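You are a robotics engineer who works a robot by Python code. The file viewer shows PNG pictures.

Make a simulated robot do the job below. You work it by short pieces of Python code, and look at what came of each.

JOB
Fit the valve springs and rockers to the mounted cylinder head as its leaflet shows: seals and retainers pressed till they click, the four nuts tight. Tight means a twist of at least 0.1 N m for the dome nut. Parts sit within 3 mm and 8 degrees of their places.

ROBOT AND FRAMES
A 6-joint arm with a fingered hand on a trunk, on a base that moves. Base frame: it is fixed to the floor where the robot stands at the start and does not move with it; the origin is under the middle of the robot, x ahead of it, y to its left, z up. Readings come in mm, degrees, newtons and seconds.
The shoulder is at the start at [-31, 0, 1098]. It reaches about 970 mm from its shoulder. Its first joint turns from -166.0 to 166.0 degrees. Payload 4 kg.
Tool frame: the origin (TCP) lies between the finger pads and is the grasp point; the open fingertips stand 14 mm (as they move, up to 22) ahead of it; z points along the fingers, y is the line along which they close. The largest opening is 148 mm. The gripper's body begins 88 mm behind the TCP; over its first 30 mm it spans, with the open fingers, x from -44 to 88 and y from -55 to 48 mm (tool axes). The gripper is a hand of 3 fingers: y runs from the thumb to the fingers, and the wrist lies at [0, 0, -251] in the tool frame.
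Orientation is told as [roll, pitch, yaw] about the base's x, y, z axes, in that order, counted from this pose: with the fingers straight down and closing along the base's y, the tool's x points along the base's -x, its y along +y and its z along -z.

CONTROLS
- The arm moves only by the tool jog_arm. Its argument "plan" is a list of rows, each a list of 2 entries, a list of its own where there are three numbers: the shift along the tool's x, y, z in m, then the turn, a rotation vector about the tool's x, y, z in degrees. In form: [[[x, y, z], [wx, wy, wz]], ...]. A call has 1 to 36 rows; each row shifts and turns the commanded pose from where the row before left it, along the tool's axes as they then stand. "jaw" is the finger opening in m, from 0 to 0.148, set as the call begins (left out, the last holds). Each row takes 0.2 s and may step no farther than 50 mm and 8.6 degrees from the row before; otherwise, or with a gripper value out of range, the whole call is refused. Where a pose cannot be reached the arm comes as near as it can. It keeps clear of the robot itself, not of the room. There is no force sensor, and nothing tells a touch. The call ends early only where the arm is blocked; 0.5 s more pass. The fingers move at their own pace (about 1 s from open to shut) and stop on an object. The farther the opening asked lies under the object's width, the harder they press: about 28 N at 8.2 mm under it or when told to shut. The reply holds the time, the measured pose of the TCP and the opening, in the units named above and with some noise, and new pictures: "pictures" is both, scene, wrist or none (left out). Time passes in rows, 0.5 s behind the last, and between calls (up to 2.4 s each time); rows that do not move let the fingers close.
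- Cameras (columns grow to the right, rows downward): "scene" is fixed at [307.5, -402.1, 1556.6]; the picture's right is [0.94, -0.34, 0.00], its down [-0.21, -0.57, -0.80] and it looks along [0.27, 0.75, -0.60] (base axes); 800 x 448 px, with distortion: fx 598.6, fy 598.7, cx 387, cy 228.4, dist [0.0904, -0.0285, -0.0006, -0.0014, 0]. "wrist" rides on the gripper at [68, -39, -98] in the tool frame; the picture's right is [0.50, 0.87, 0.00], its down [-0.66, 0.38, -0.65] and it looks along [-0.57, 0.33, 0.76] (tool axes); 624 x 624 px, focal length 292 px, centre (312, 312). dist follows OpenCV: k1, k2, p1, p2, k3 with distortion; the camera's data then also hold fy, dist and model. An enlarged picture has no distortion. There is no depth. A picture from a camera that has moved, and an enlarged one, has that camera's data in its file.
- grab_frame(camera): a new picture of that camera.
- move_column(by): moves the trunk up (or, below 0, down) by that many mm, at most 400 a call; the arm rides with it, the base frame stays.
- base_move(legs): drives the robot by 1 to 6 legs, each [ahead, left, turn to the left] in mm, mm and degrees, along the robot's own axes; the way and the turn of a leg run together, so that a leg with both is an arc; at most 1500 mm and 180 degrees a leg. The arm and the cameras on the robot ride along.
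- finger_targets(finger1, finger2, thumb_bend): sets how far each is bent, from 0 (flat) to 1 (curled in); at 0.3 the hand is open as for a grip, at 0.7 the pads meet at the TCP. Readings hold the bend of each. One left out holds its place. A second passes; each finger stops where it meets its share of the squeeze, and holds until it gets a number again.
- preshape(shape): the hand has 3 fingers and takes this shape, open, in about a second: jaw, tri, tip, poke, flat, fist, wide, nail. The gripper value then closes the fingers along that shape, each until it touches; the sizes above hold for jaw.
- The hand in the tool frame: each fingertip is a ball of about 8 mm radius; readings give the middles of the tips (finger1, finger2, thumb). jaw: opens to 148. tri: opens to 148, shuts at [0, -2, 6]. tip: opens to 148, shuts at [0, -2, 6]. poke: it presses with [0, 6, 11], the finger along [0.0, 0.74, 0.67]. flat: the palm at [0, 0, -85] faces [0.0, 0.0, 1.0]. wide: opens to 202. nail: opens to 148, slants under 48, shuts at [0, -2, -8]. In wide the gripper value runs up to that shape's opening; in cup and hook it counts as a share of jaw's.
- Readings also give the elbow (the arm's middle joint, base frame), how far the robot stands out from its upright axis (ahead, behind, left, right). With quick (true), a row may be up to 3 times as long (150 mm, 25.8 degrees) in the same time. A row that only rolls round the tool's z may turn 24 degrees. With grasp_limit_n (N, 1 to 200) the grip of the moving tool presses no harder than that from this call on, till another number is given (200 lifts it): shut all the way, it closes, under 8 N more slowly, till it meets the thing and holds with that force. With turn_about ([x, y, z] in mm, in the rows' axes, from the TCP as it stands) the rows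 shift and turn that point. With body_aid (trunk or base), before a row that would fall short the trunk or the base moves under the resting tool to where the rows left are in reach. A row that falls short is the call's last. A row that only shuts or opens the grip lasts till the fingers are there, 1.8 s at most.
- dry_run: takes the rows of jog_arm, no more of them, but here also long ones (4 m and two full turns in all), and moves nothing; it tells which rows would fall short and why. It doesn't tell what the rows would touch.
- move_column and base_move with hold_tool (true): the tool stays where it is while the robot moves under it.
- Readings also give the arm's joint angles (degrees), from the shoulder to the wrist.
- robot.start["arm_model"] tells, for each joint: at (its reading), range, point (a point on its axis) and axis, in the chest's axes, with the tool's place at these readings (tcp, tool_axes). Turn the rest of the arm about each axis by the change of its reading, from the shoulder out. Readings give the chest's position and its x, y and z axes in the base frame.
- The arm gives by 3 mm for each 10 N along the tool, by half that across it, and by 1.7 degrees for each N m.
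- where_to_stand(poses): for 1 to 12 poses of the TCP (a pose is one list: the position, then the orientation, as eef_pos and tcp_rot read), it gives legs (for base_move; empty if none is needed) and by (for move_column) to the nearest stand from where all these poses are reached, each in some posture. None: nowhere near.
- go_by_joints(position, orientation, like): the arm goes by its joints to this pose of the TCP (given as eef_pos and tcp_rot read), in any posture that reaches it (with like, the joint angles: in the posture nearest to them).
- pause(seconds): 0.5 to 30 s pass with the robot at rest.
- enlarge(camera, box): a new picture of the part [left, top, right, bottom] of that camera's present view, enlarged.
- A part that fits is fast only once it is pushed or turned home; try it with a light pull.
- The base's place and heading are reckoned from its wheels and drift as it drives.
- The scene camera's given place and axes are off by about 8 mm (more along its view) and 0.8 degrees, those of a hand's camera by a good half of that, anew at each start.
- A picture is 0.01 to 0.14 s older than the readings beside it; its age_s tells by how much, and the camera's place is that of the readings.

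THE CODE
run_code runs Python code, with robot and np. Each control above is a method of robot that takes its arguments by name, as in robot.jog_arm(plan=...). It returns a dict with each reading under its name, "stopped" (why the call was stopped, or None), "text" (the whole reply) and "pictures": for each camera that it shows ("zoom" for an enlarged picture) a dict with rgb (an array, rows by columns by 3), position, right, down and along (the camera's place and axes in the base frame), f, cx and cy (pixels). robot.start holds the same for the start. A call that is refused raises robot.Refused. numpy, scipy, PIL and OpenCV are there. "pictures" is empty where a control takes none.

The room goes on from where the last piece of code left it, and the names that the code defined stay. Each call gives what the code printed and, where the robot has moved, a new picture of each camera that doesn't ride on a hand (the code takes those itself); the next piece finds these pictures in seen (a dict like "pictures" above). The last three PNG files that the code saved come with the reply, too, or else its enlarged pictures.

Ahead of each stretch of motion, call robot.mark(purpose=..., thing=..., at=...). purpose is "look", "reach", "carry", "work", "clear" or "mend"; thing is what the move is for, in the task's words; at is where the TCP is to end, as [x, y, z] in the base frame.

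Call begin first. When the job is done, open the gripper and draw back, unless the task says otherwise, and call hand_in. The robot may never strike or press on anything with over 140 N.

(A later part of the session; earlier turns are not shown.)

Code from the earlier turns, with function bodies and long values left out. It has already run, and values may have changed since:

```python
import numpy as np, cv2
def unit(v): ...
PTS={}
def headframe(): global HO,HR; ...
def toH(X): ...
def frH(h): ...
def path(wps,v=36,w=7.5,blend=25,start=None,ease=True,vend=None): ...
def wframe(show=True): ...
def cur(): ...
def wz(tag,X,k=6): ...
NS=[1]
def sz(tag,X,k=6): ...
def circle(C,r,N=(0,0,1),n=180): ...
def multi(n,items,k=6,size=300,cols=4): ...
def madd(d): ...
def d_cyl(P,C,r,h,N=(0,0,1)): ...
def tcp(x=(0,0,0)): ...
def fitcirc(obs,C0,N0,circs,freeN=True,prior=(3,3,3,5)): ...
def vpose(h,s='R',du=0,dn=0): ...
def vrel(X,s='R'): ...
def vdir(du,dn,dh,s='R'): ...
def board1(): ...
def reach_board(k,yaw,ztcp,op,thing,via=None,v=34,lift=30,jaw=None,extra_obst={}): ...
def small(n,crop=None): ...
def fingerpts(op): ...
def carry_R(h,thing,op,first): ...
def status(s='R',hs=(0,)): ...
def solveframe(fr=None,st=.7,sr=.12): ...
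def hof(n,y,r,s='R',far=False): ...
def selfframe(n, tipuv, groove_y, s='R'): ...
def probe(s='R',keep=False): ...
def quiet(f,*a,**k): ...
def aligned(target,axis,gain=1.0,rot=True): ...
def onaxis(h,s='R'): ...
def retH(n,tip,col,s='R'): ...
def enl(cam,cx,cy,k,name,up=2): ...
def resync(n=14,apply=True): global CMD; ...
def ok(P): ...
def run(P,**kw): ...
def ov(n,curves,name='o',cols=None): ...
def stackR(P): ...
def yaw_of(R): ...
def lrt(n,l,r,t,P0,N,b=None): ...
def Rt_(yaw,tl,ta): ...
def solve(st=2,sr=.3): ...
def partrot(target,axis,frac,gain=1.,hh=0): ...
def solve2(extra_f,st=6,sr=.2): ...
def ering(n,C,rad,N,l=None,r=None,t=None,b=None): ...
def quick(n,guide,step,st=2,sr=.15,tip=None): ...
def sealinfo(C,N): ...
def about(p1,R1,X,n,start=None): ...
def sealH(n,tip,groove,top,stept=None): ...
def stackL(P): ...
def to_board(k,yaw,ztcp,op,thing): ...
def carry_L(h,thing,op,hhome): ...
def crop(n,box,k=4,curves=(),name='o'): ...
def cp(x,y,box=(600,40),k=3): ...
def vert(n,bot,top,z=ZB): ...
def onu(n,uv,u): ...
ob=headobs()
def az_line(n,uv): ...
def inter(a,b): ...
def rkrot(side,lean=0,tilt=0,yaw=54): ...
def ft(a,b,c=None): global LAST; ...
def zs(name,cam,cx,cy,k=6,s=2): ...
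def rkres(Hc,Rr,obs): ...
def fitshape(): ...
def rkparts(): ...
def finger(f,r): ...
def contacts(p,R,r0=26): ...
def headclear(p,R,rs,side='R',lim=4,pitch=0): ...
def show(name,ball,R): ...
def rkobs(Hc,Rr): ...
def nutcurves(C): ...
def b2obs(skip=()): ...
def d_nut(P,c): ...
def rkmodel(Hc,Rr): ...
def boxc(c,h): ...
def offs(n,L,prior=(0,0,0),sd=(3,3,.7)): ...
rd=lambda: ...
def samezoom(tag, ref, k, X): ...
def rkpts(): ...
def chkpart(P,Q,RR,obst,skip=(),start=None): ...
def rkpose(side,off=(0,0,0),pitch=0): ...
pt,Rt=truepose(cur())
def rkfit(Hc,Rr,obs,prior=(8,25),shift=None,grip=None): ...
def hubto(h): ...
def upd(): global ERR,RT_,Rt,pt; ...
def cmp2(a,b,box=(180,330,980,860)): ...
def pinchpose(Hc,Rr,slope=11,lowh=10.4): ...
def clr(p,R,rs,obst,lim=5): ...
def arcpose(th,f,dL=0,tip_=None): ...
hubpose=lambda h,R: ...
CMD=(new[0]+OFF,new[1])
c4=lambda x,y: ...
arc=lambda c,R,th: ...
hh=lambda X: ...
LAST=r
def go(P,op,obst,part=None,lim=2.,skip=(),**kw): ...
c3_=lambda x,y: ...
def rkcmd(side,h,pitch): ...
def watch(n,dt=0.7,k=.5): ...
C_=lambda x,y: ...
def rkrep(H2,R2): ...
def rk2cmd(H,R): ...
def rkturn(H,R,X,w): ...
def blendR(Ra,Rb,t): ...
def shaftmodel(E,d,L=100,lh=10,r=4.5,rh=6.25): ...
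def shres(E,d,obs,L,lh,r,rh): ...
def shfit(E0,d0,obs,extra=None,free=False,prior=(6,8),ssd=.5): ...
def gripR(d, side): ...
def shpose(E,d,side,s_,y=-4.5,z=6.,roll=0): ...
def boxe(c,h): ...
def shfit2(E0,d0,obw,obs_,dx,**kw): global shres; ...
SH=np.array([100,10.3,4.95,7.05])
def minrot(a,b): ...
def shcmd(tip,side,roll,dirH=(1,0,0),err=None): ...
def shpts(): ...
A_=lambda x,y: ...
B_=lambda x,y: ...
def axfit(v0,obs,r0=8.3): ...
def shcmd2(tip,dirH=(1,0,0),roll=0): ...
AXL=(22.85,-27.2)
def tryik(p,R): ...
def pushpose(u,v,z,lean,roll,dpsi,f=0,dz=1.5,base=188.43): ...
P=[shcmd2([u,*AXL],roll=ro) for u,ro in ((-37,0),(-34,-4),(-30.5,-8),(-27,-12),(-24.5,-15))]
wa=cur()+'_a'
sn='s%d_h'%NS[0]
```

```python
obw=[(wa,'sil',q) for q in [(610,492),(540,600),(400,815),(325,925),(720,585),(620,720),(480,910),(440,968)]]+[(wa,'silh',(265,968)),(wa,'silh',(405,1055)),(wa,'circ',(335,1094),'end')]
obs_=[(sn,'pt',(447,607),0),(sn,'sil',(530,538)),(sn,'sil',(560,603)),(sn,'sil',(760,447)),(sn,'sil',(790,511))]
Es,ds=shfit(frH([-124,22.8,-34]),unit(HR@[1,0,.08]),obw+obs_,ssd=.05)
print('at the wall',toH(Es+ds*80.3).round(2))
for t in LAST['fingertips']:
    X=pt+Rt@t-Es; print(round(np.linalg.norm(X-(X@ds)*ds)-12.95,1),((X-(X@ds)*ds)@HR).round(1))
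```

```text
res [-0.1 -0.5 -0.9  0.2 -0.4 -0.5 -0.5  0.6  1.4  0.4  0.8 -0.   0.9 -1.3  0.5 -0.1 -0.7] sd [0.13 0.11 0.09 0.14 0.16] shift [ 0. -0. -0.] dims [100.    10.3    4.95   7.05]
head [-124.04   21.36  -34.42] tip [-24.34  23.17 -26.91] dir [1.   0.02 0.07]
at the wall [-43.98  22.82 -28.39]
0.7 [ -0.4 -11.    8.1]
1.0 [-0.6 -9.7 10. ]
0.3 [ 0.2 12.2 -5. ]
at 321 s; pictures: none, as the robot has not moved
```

```python
AXL=(22.85,-27.6)
p0,Rq=CMD
hd1=dict(ob); hd1['shaft']=lambda P,E=Es,d=ds:np.minimum(d_cyl(P,E,7.05,10.3,d),d_cyl(P,E,4.95,100,d))
PP=(25,-10,25)
pb,Rb=pushpose(-129,21.6,-34.8,*PP)
P=[(p0-Rq[:,2]*h+HR@[-du,0,0],blendR(Rq,Rb,t)) for h,du,t in ((1.5,.3,0),(5,1,0),(12,4,.03),(21,11,.12))]
robot.mark(purpose='clear',thing='first rocker shaft',at=[float(x) for x in P[-1][0]])
r=go(P,21,ob,lim=1)
sz('h',frH([-70,22.7,-26.7]),6); sn='s%d_h'%NS[0]
ov(sn,shaftmodel(Es,ds,*SH),'p1')
```

```text
rows 4 least clearance (2.8, 'wall-1:f0.0', 0)
t 322.4 pos [530.9 349.7 980.1] rot [28.5, 3.1, -166.9] grip 21.3 | meas-cmd (tool) [-2.02  0.74  1.92] [-0.04  0.03 -0.01] stopped None
s65_h
at 322 s; pictures: scene, s65_h.png, p1.png
```

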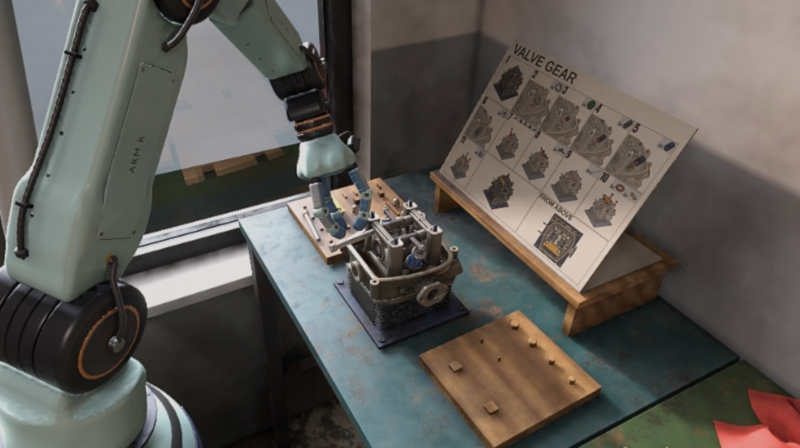

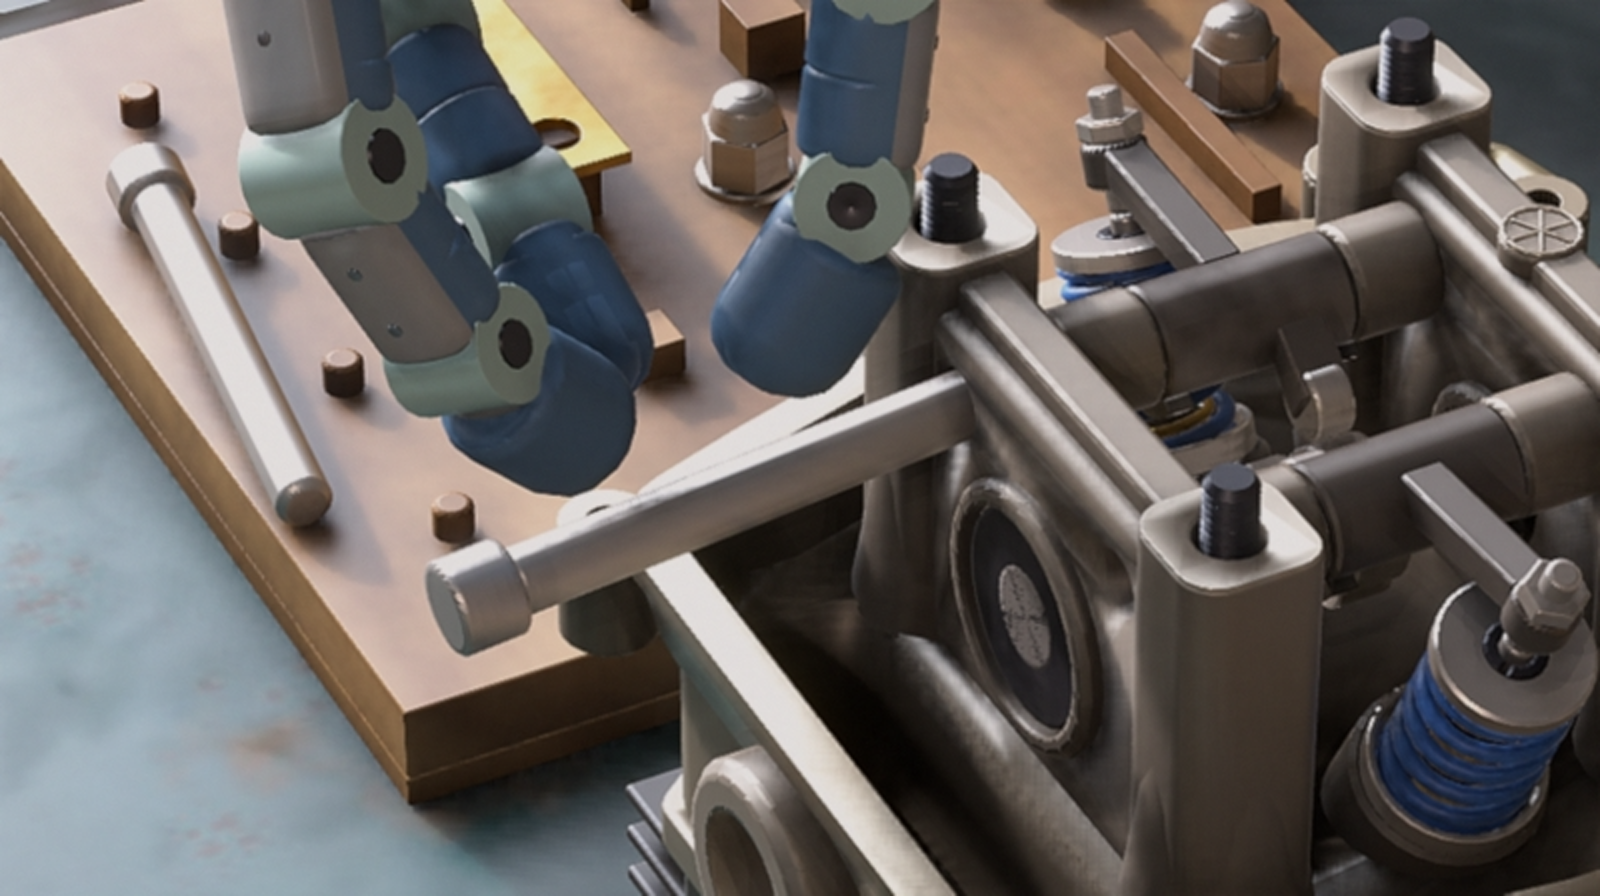

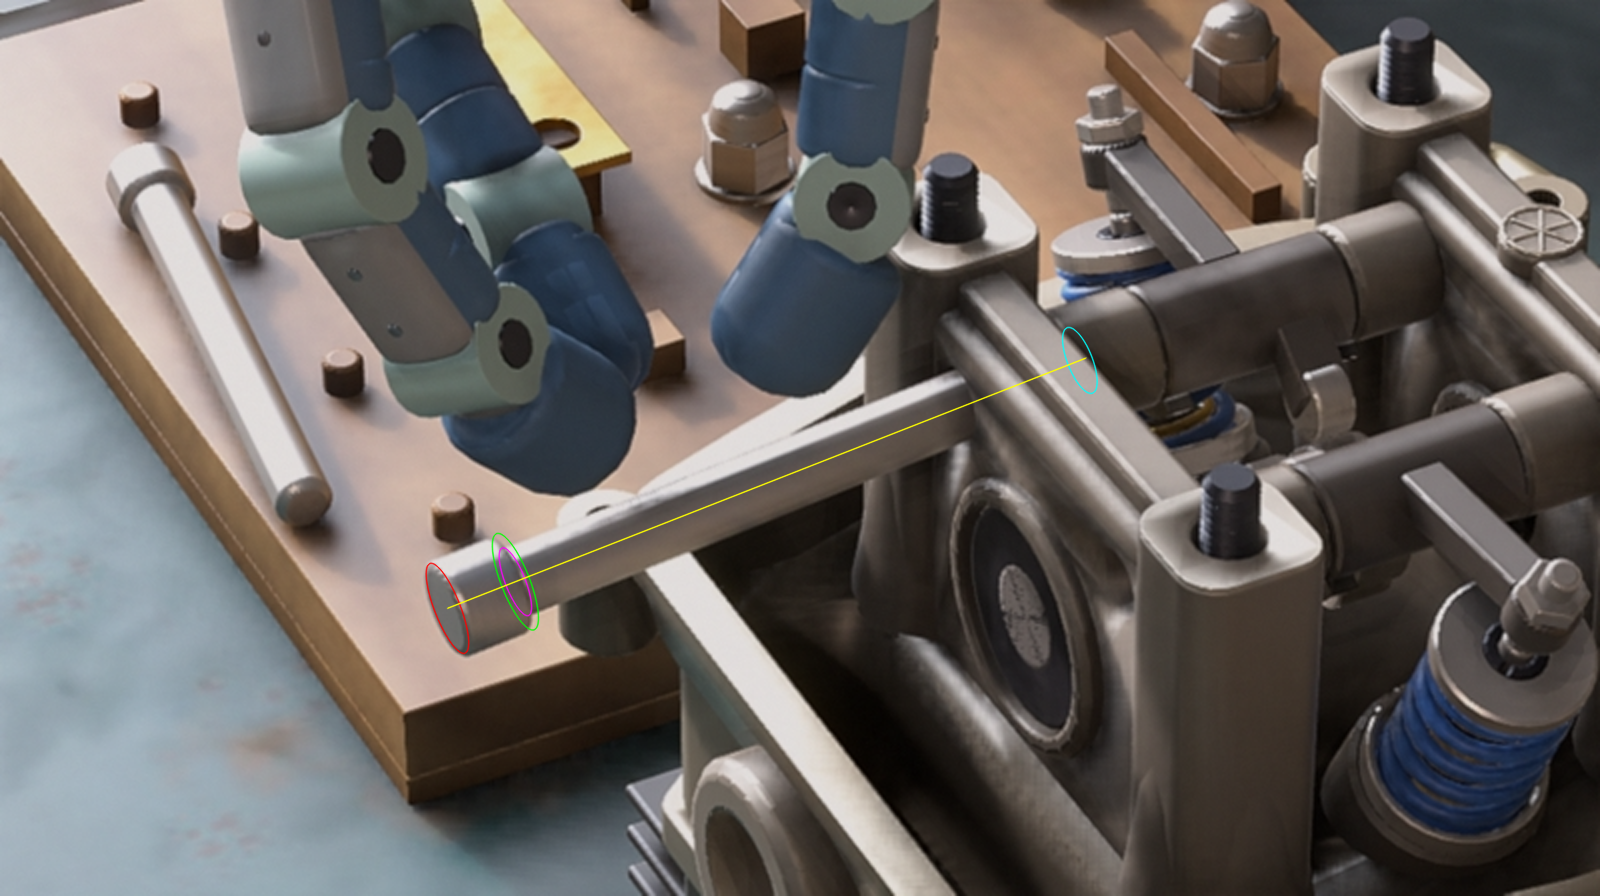

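```python
E0=HR@[0,-.6,-1.5]
pb,Rb=pushpose(-128.5,21.5,-34.6,*PP); pb=pb-E0
p0,Rq=CMD
P=path([(pb+HR@[8,2,34],blendR(Rq,Rb,.8)),(pb+HR@[-3,0,14],Rb),(pb,Rb)],v=22,w=7,blend=14)
robot.mark(purpose='reach',thing='first rocker shaft',at=[float(x) for x in pb])
r=go(P,0,hd1,lim=2,jaw=0,grasp_limit_n=15); print(LAST['fingertips'],LAST['joint angles'])
wframe(True); sz('h',frH([-90,22.7,-26.7]),6); sn='s%d_h'%NS[0]
```

```text
rows 7 least clearance (3.9, 'shaft:f0.0', 6)
t 324.3 pos [473.  332.9 951.5] rot [20.4, 17.6, -140.9] grip 0.3 | meas-cmd (tool) [-1.72 -1.03  1.41] [ 0.15 -0.   -0.23] stopped None
[[4.5, 3.1, 6.0], [-5.7, 5.0, 5.9], [-0.2, -5.1, 5.4]] [-50.0, 3.5, 0.0, 141.4, -65.7, 33.2, 161.0]
frame w150
s66_h
at 324 s; pictures: scene, w150.png, s66_h.png
```

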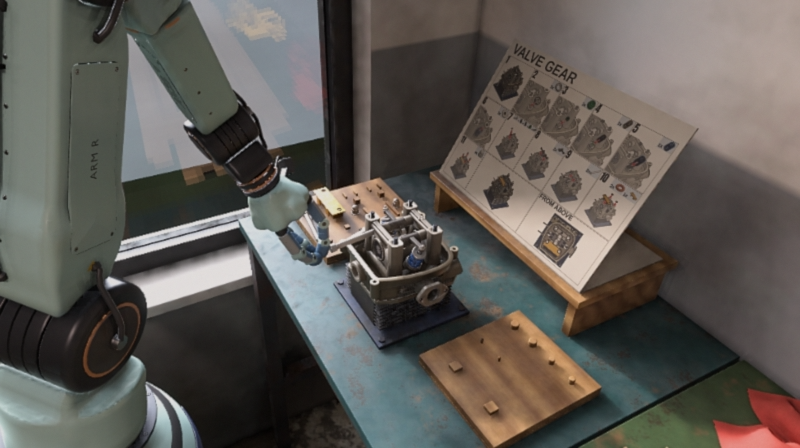

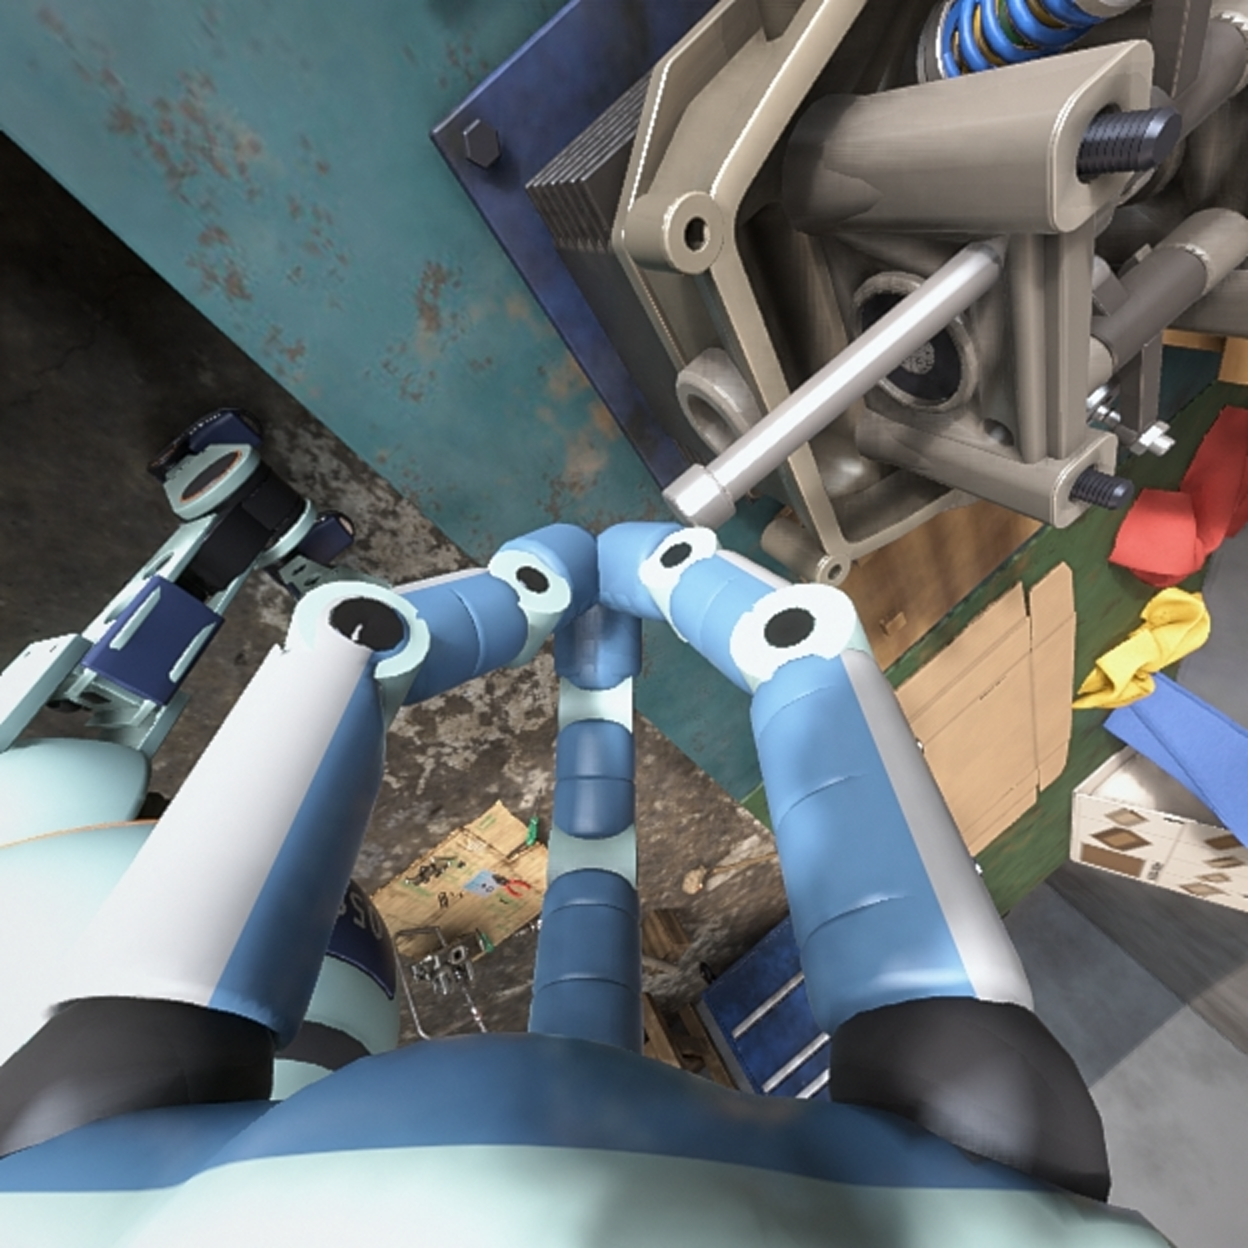

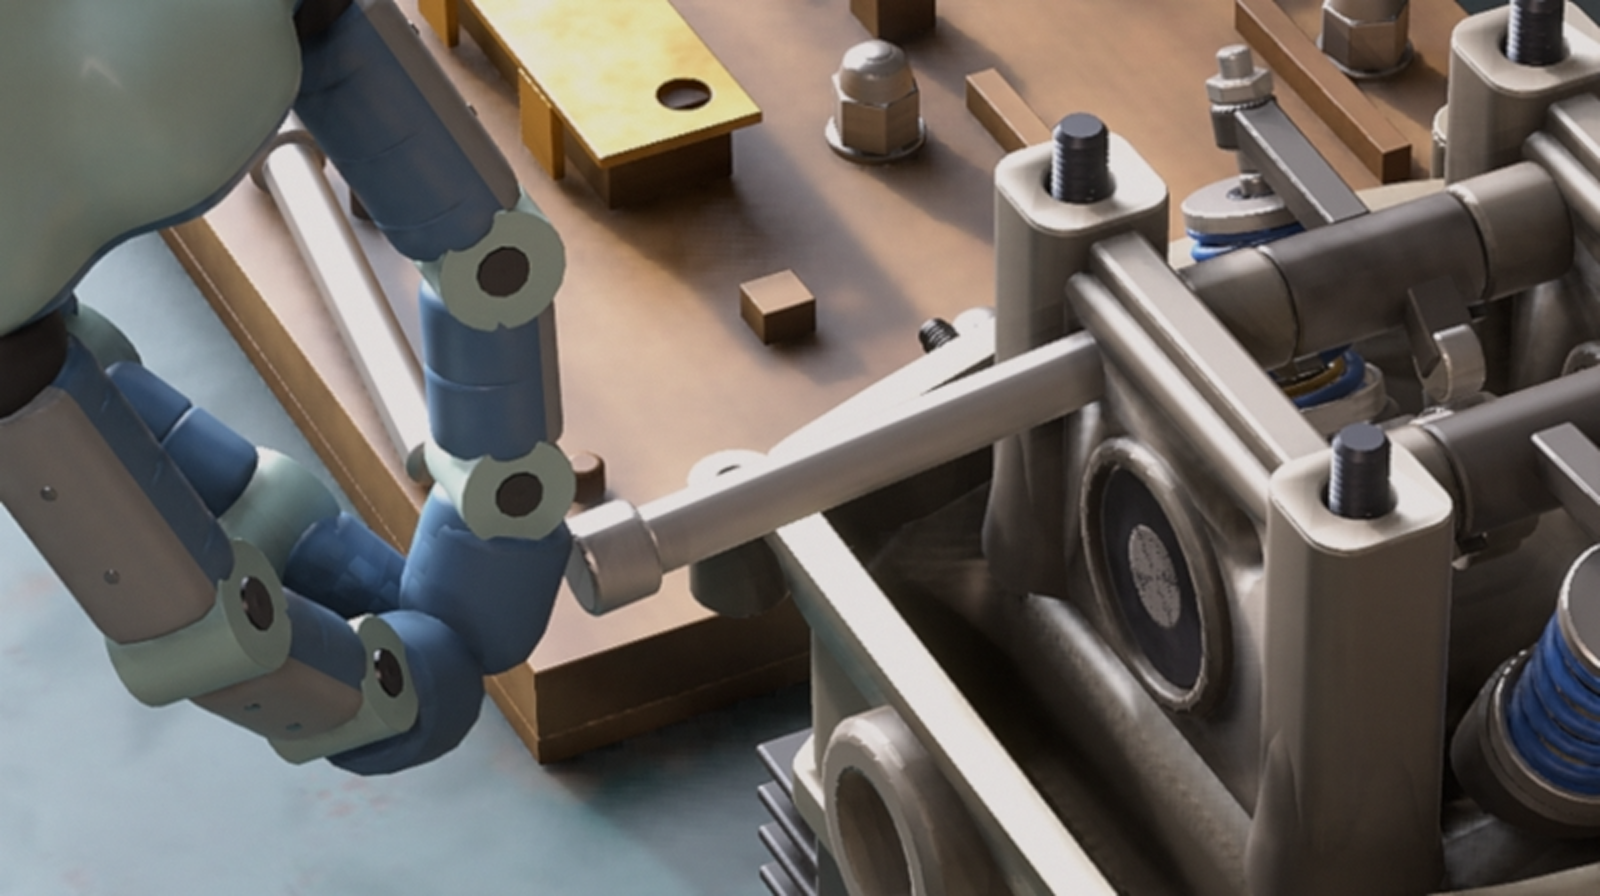

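```python
quiet(wz,'r',frH([-44,-23,-27.6]),6); wr=cur()+'_r'
quiet(wz,'t',frH([-126,22,-33]),5)
multi('wrist',[(n,PTS[n]) for n in ['studNL','studNR','earNL','earNR']],k=4)
```

```text
at 324 s; pictures: w150_r.png, w150_t.png, multi.png
```

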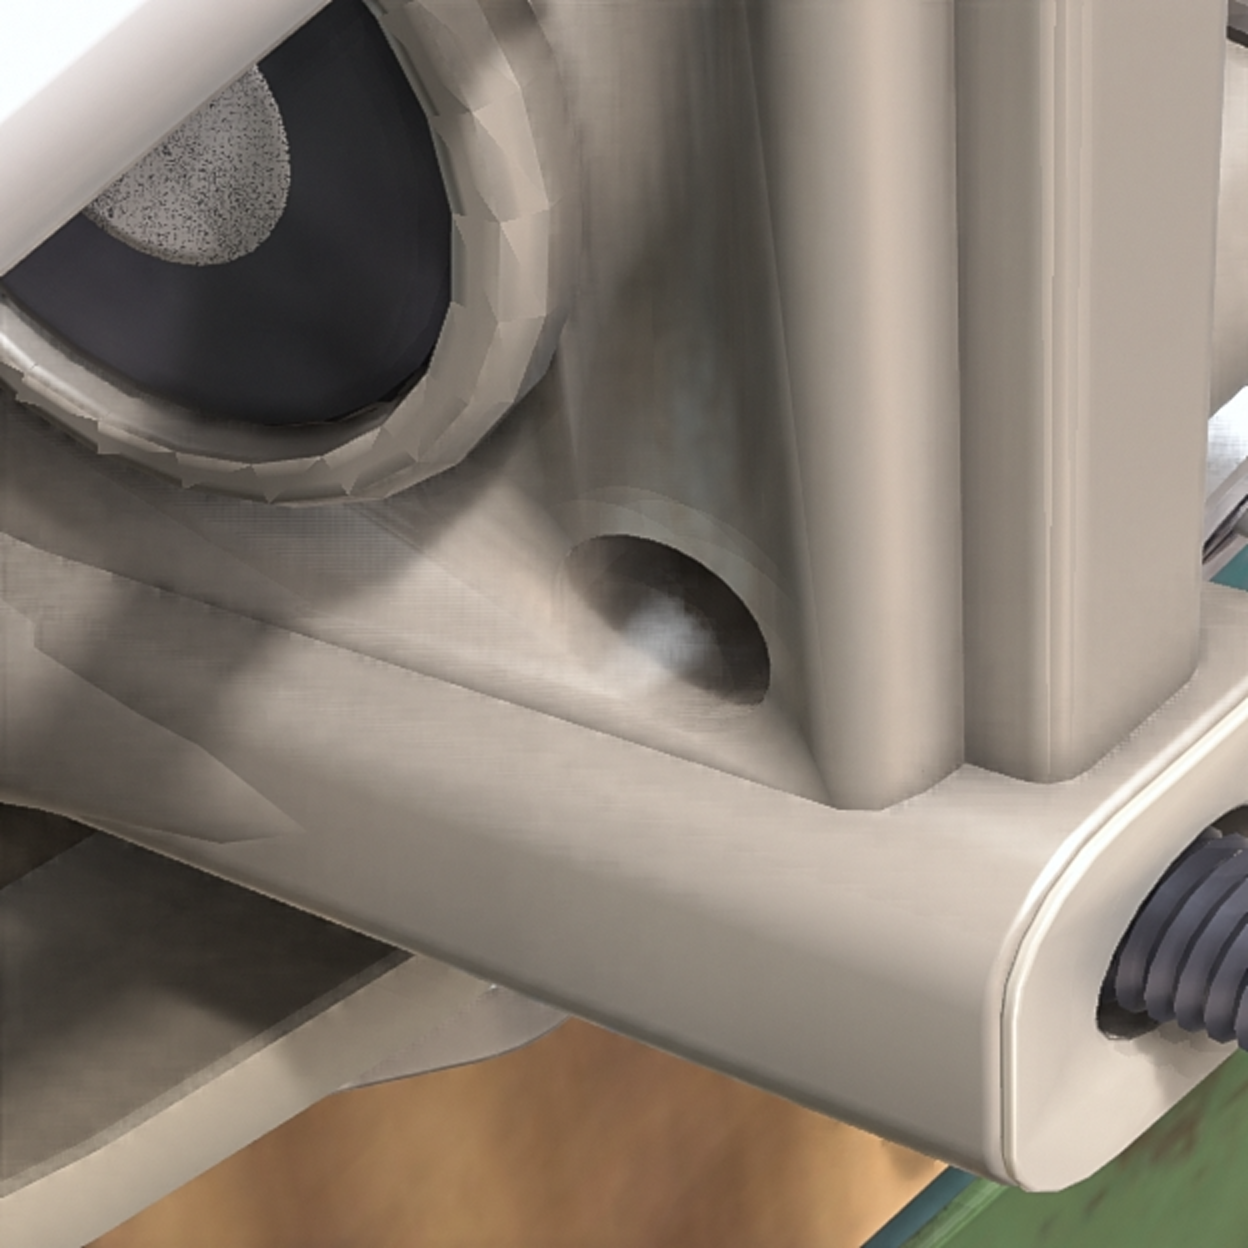

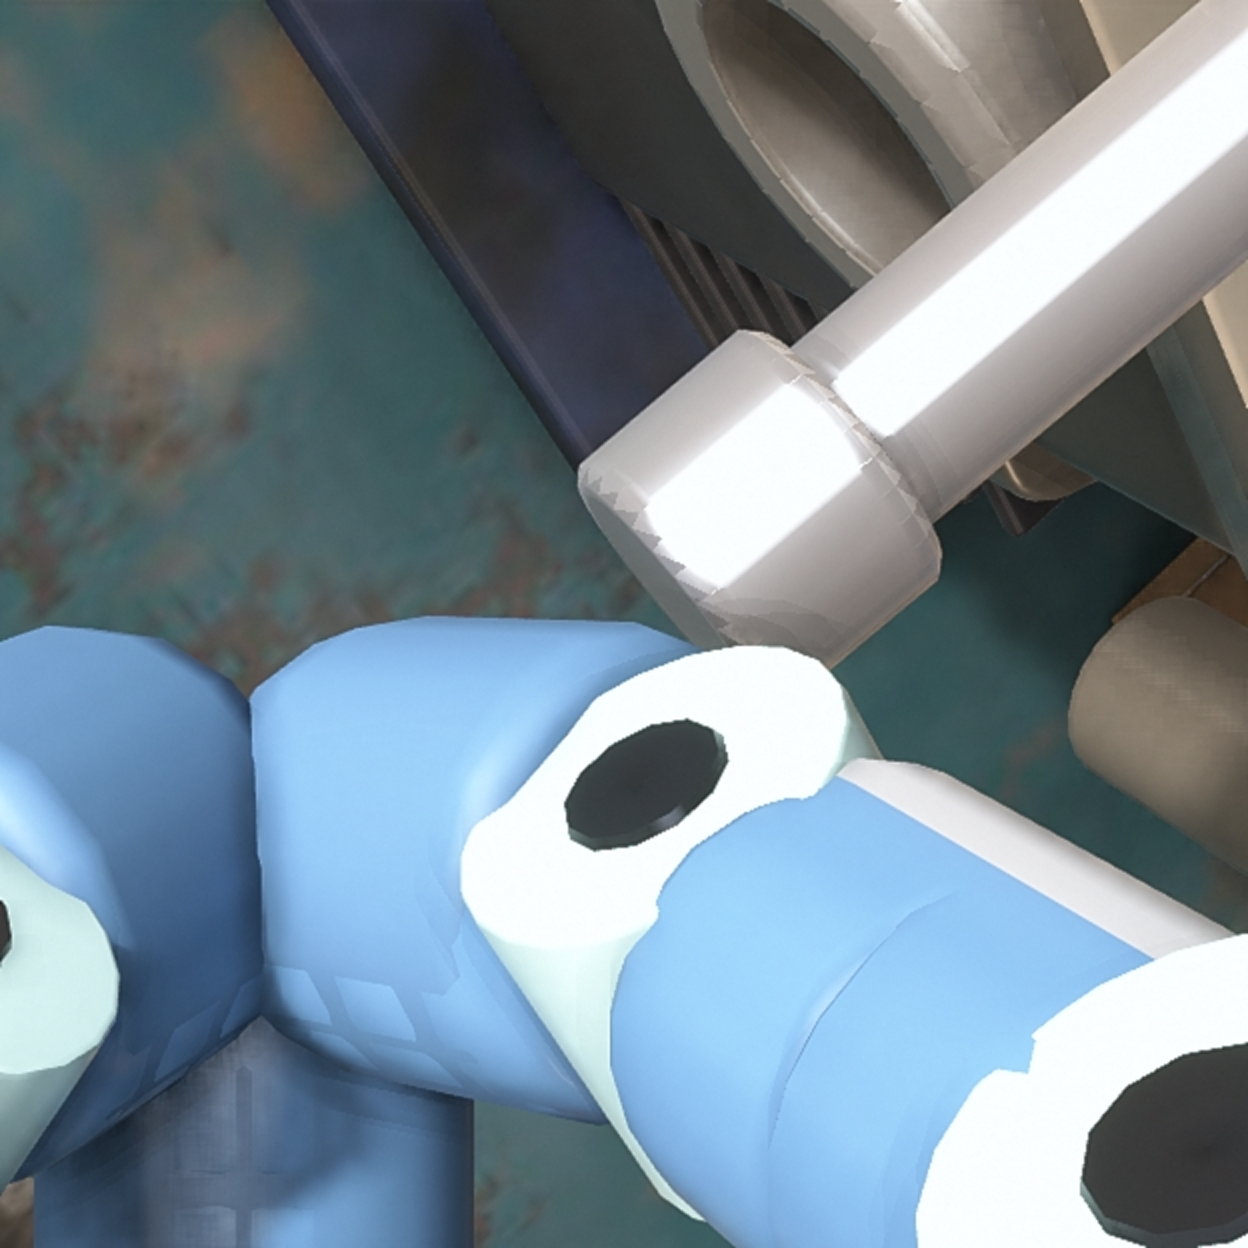

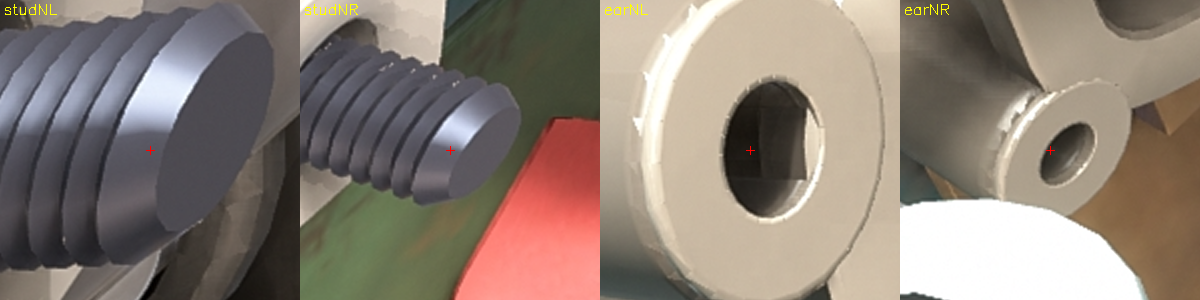

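```python
madd({'studNL':(215,133),'studNR':(484,153),'earNL':(773,148),'earNR':(1069,153)}); upd(); dR=Rt@CMD[1].T
Ch,Nh=fitcirc([(wr,0,q) for q in [(570,555),(620,535),(690,558),(750,615),(770,665),(762,703)]],frH([-44,-23.2,-27.6]),HR[:,0],[(5.6,0)],prior=(3,3,.3,.01)); print(toH(Ch).round(2))
ball=pt+Rt@np.array([4.8,2.9,6]); print('ball',toH(ball).round(1),'head',toH(Es).round(1))
Q,RR=finger(0,5.6); print('gap',(d_cyl(pt+Q@Rt.T,Es,6.7,10,ds)-RR).min().round(1),'knuckle',toH(pt+Rt@Q[11]).round(1))
ov(wr,[circle(Ch,5.6,Nh)],'p1')
```

```text
w150 [-0.17 -0.21 -0.17 -0.41  0.35 -2.51] res px [ 2. -1. -1.  2. -0. -3. -0.  1.]
true-cmd (head frame) [-0.29  0.07 -2.24] hub [-127.32   -5.13  -49.52]
res px [ 9. -2. -3. -1.  1.  6.] sd [0.25 0.34 0.29 0.01 0.01]
[-43.45 -24.83 -28.86]
ball [-143.4   22.2  -34.8] head [-124.    21.4  -34.4]
gap 4.6 knuckle [-132.8   24.2  -15.3]
at 324 s; pictures: p1.png
```

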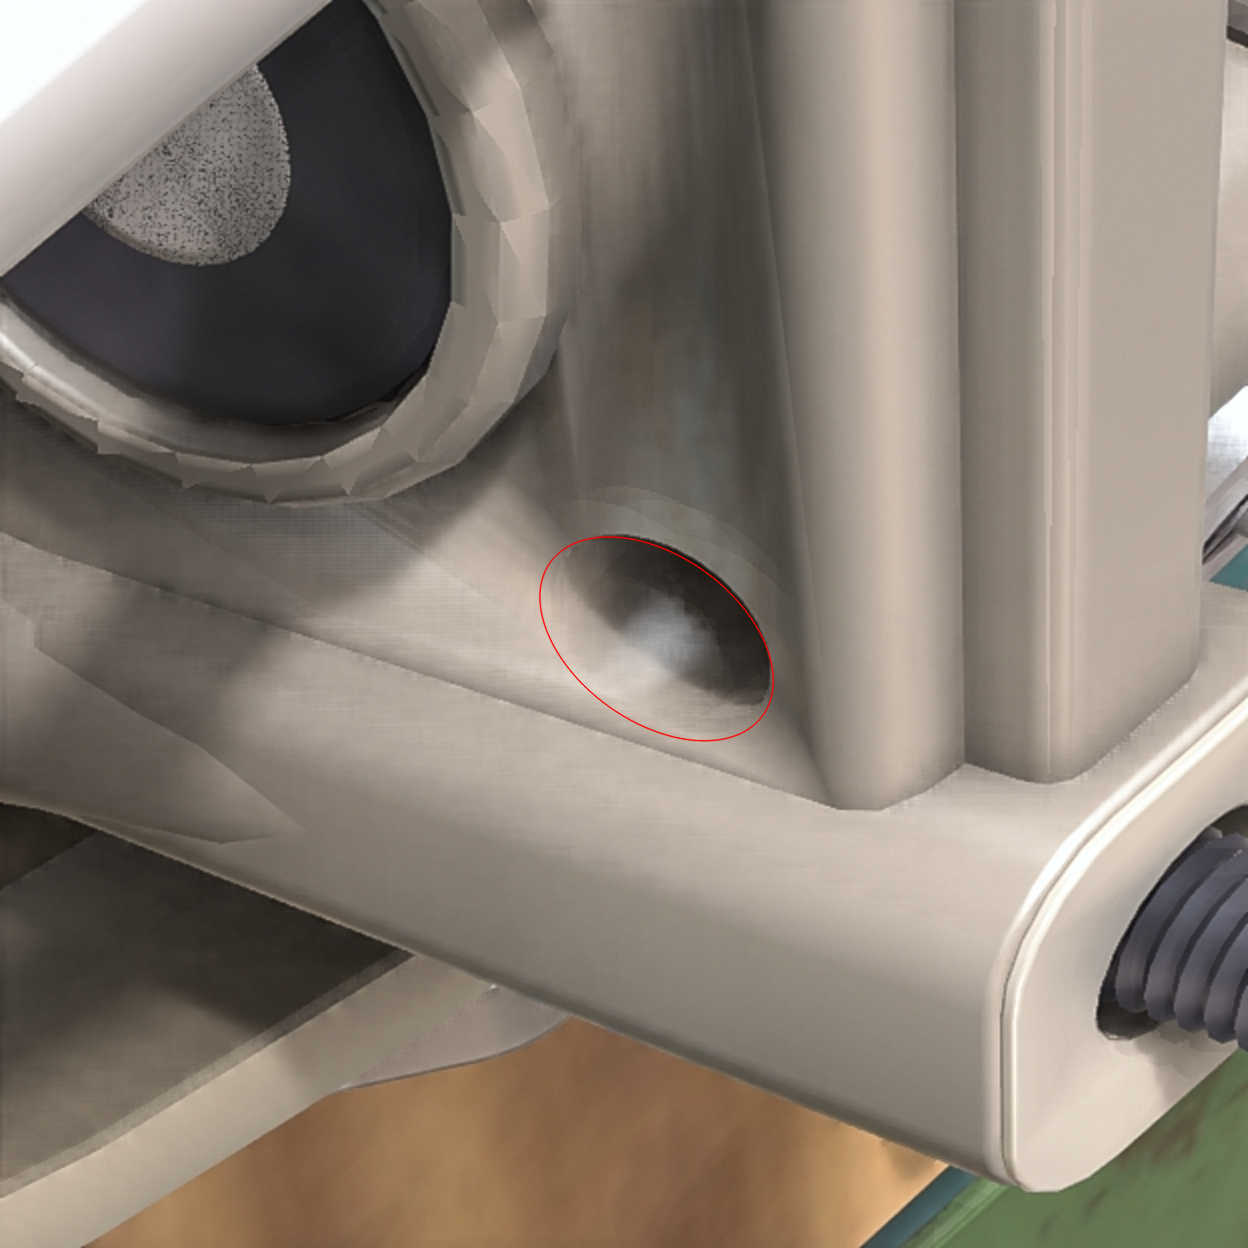

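```python
p0,Rq=CMD; PB0=p0.copy()
P=[(p0+HR@np.array(x),Rq) for x in [(4,-.3,1.2),(7,-.3,1.7),(10.5,0,3.0),(14.5,.4,4.4),(19.5,.7,5.6),(26,.9,6.5),(34,1,7.2)]]
robot.mark(purpose='work',thing='first rocker shaft',at=[float(x) for x in P[-1][0]])
r=go(P,0,ob); print(LAST['fingertips'])
wframe(False); quiet(wz,'t',tcp([20,14,4]),4); sz('h',frH([-60,22.7,-26.7]),6); sn='s%d_h'%NS[0]
ov(sn,shaftmodel(frH([-96,22.8,-28.6]),HR[:,0],*SH),'p1')
```

```text
rows 7 least clearance (32.4, 'rim:f0.0', 6)
t 326.2 pos [506.4 337.6 959. ] rot [20.4, 17.6, -140.9] grip 0.3 | meas-cmd (tool) [-2.45  0.04  1.22] [ 0.15 -0.   -0.23] stopped None
[[4.5, 3.1, 6.0], [-5.7, 5.0, 5.9], [-0.2, -5.1, 5.4]]
frame w151
s67_h
at 326 s; pictures: scene, w151_t.png, s67_h.png, p1.png
```

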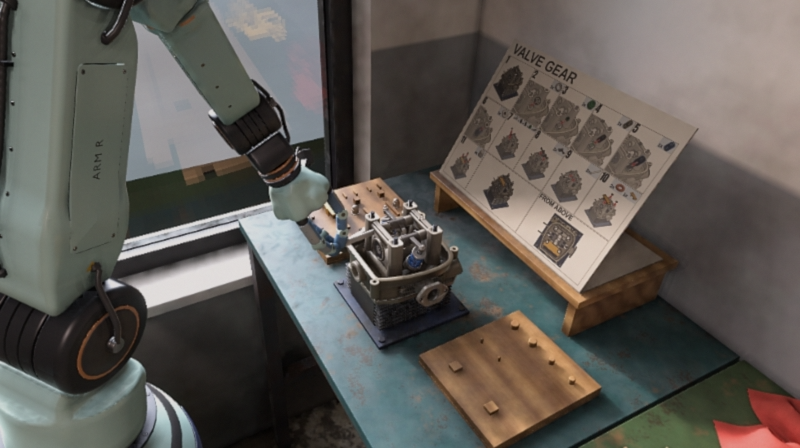

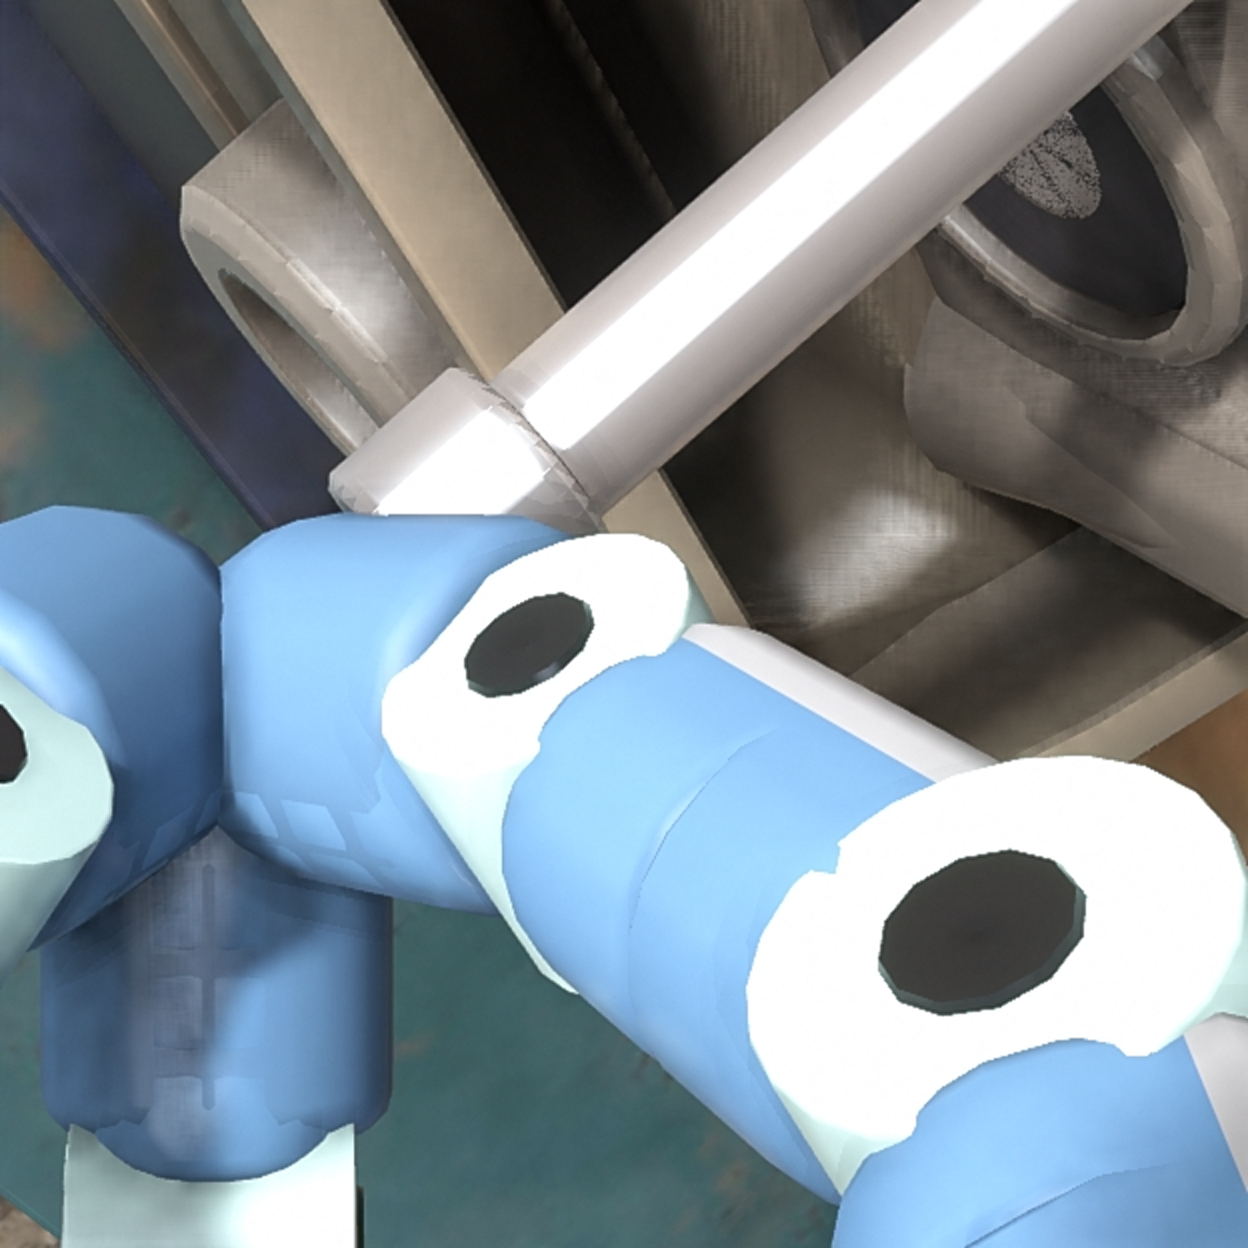

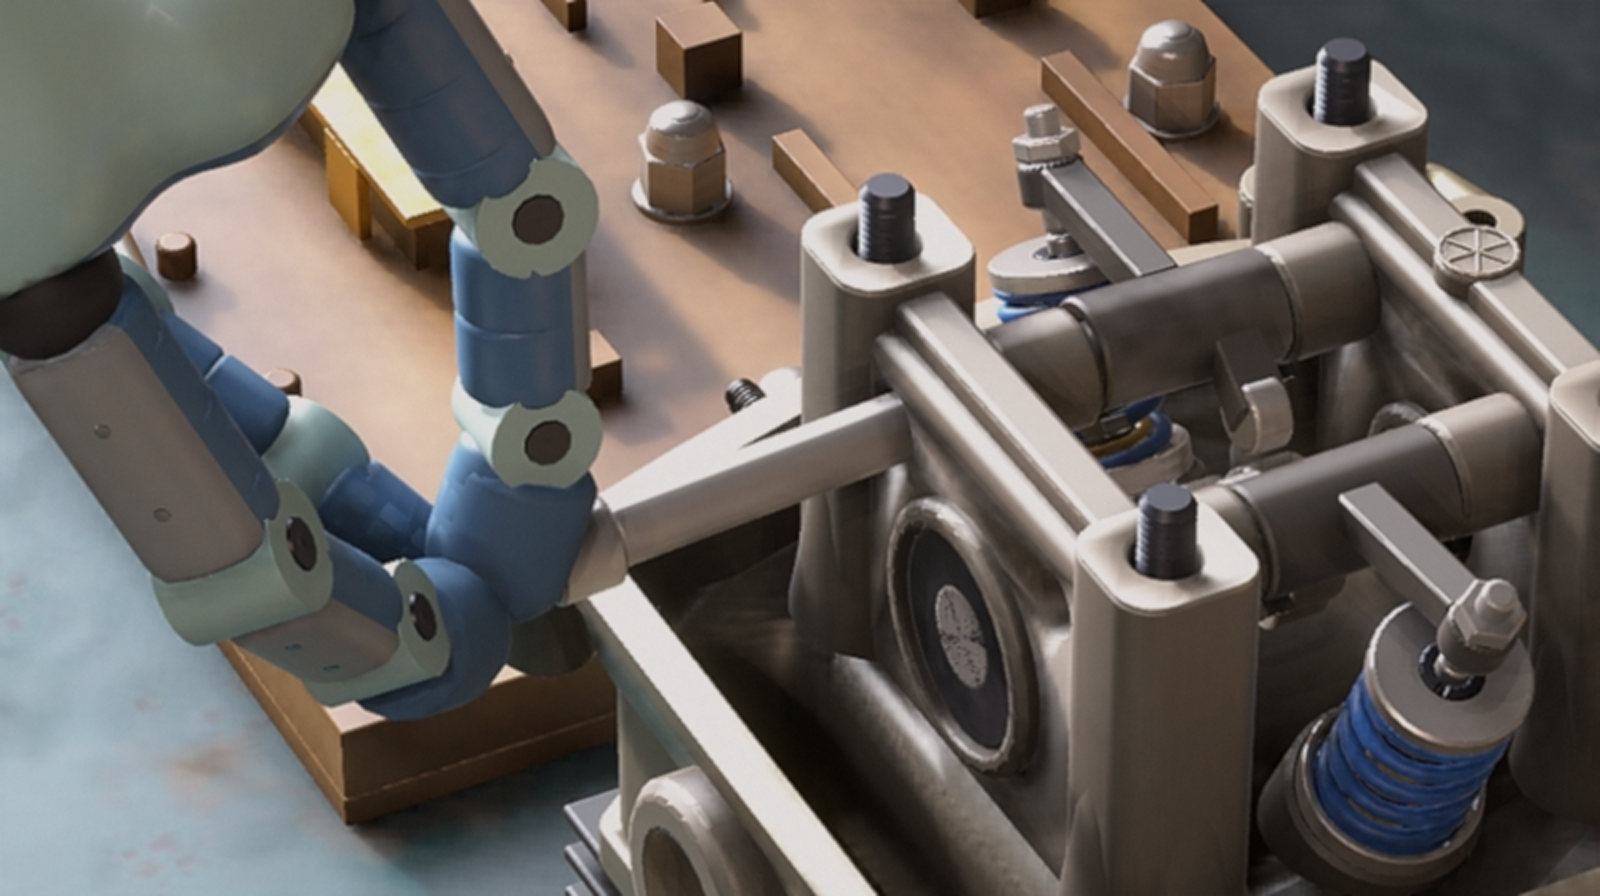

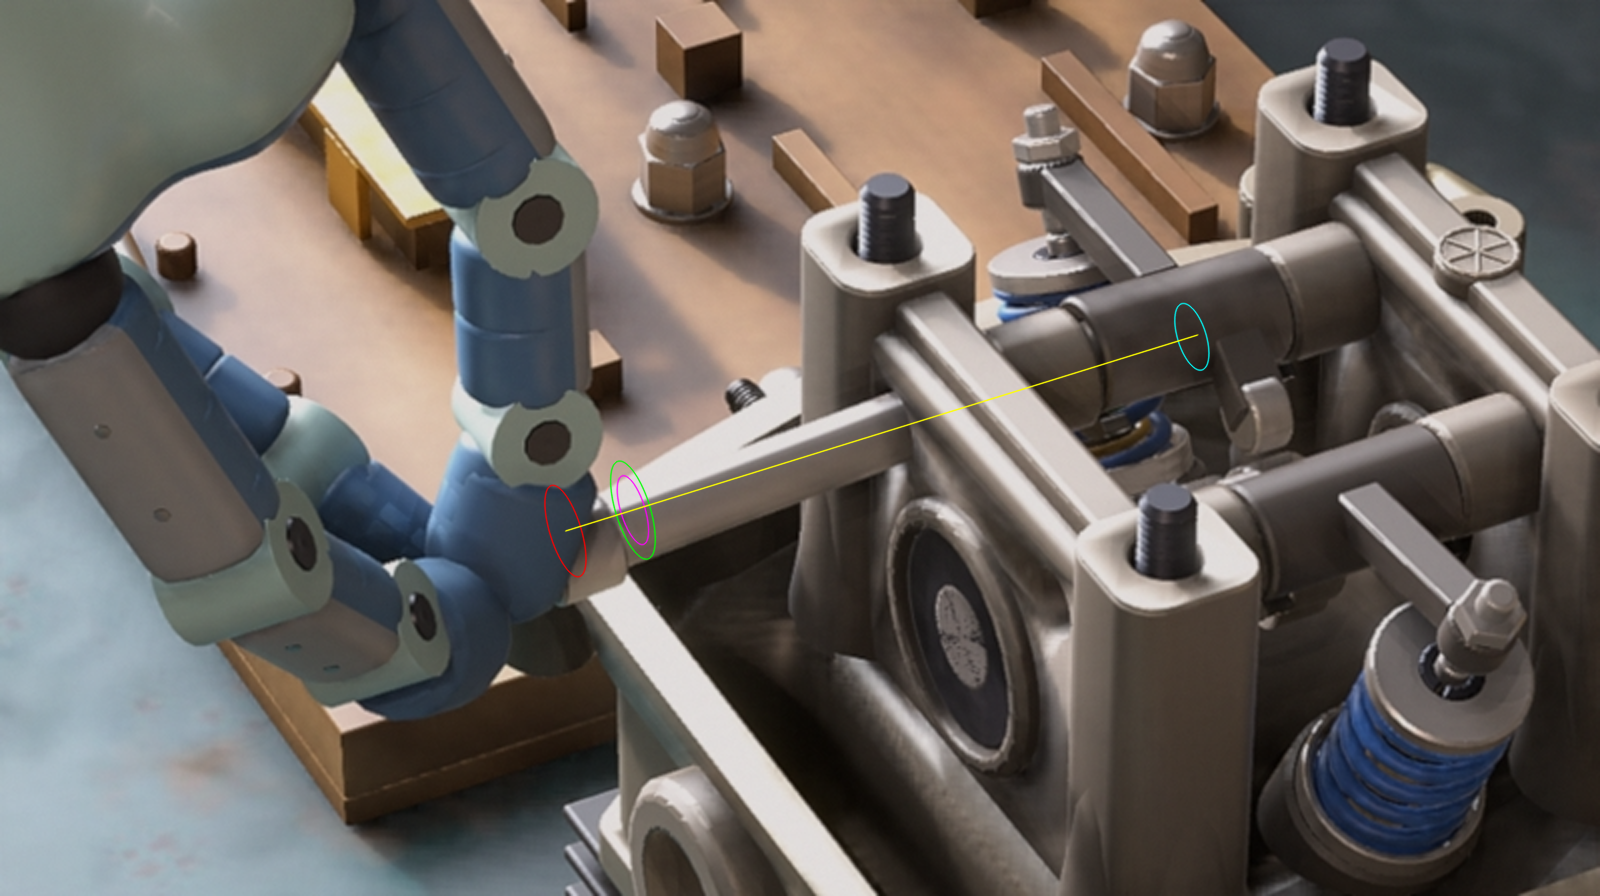

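```python
P=[(PB0+HR@np.array(x),Rq) for x in [(34.6,1,5.0),(37,1,4.0),(41,1,4.4),(45,1,5.0)]]
r=go(P,0,ob); print(LAST['fingertips'])
wframe(False); quiet(wz,'t',tcp([20,14,4]),4); sz('h',frH([-60,22.7,-26.7]),6); sn='s%d_h'%NS[0]
ov(sn,shaftmodel(frH([-88,22.8,-28.3]),HR[:,0],*SH),'p1')
multi('wrist',[(n,PTS[n]) for n in ['studNL','studNR','earNL','earNR']],k=3)
```

```text
rows 4 least clearance (24.9, 'rim:f0.0', 3)
t 327.3 pos [517.1 340.2 958. ] rot [20.4, 17.6, -140.9] grip 0.3 | meas-cmd (tool) [-1.63 -0.44 -0.03] [ 0.15 -0.   -0.23] stopped None
[[4.5, 3.1, 6.0], [-5.7, 5.0, 5.9], [-0.2, -5.1, 5.4]]
frame w152
s68_h
at 327 s; pictures: scene, s68_h.png, p1.png, multi.png
```

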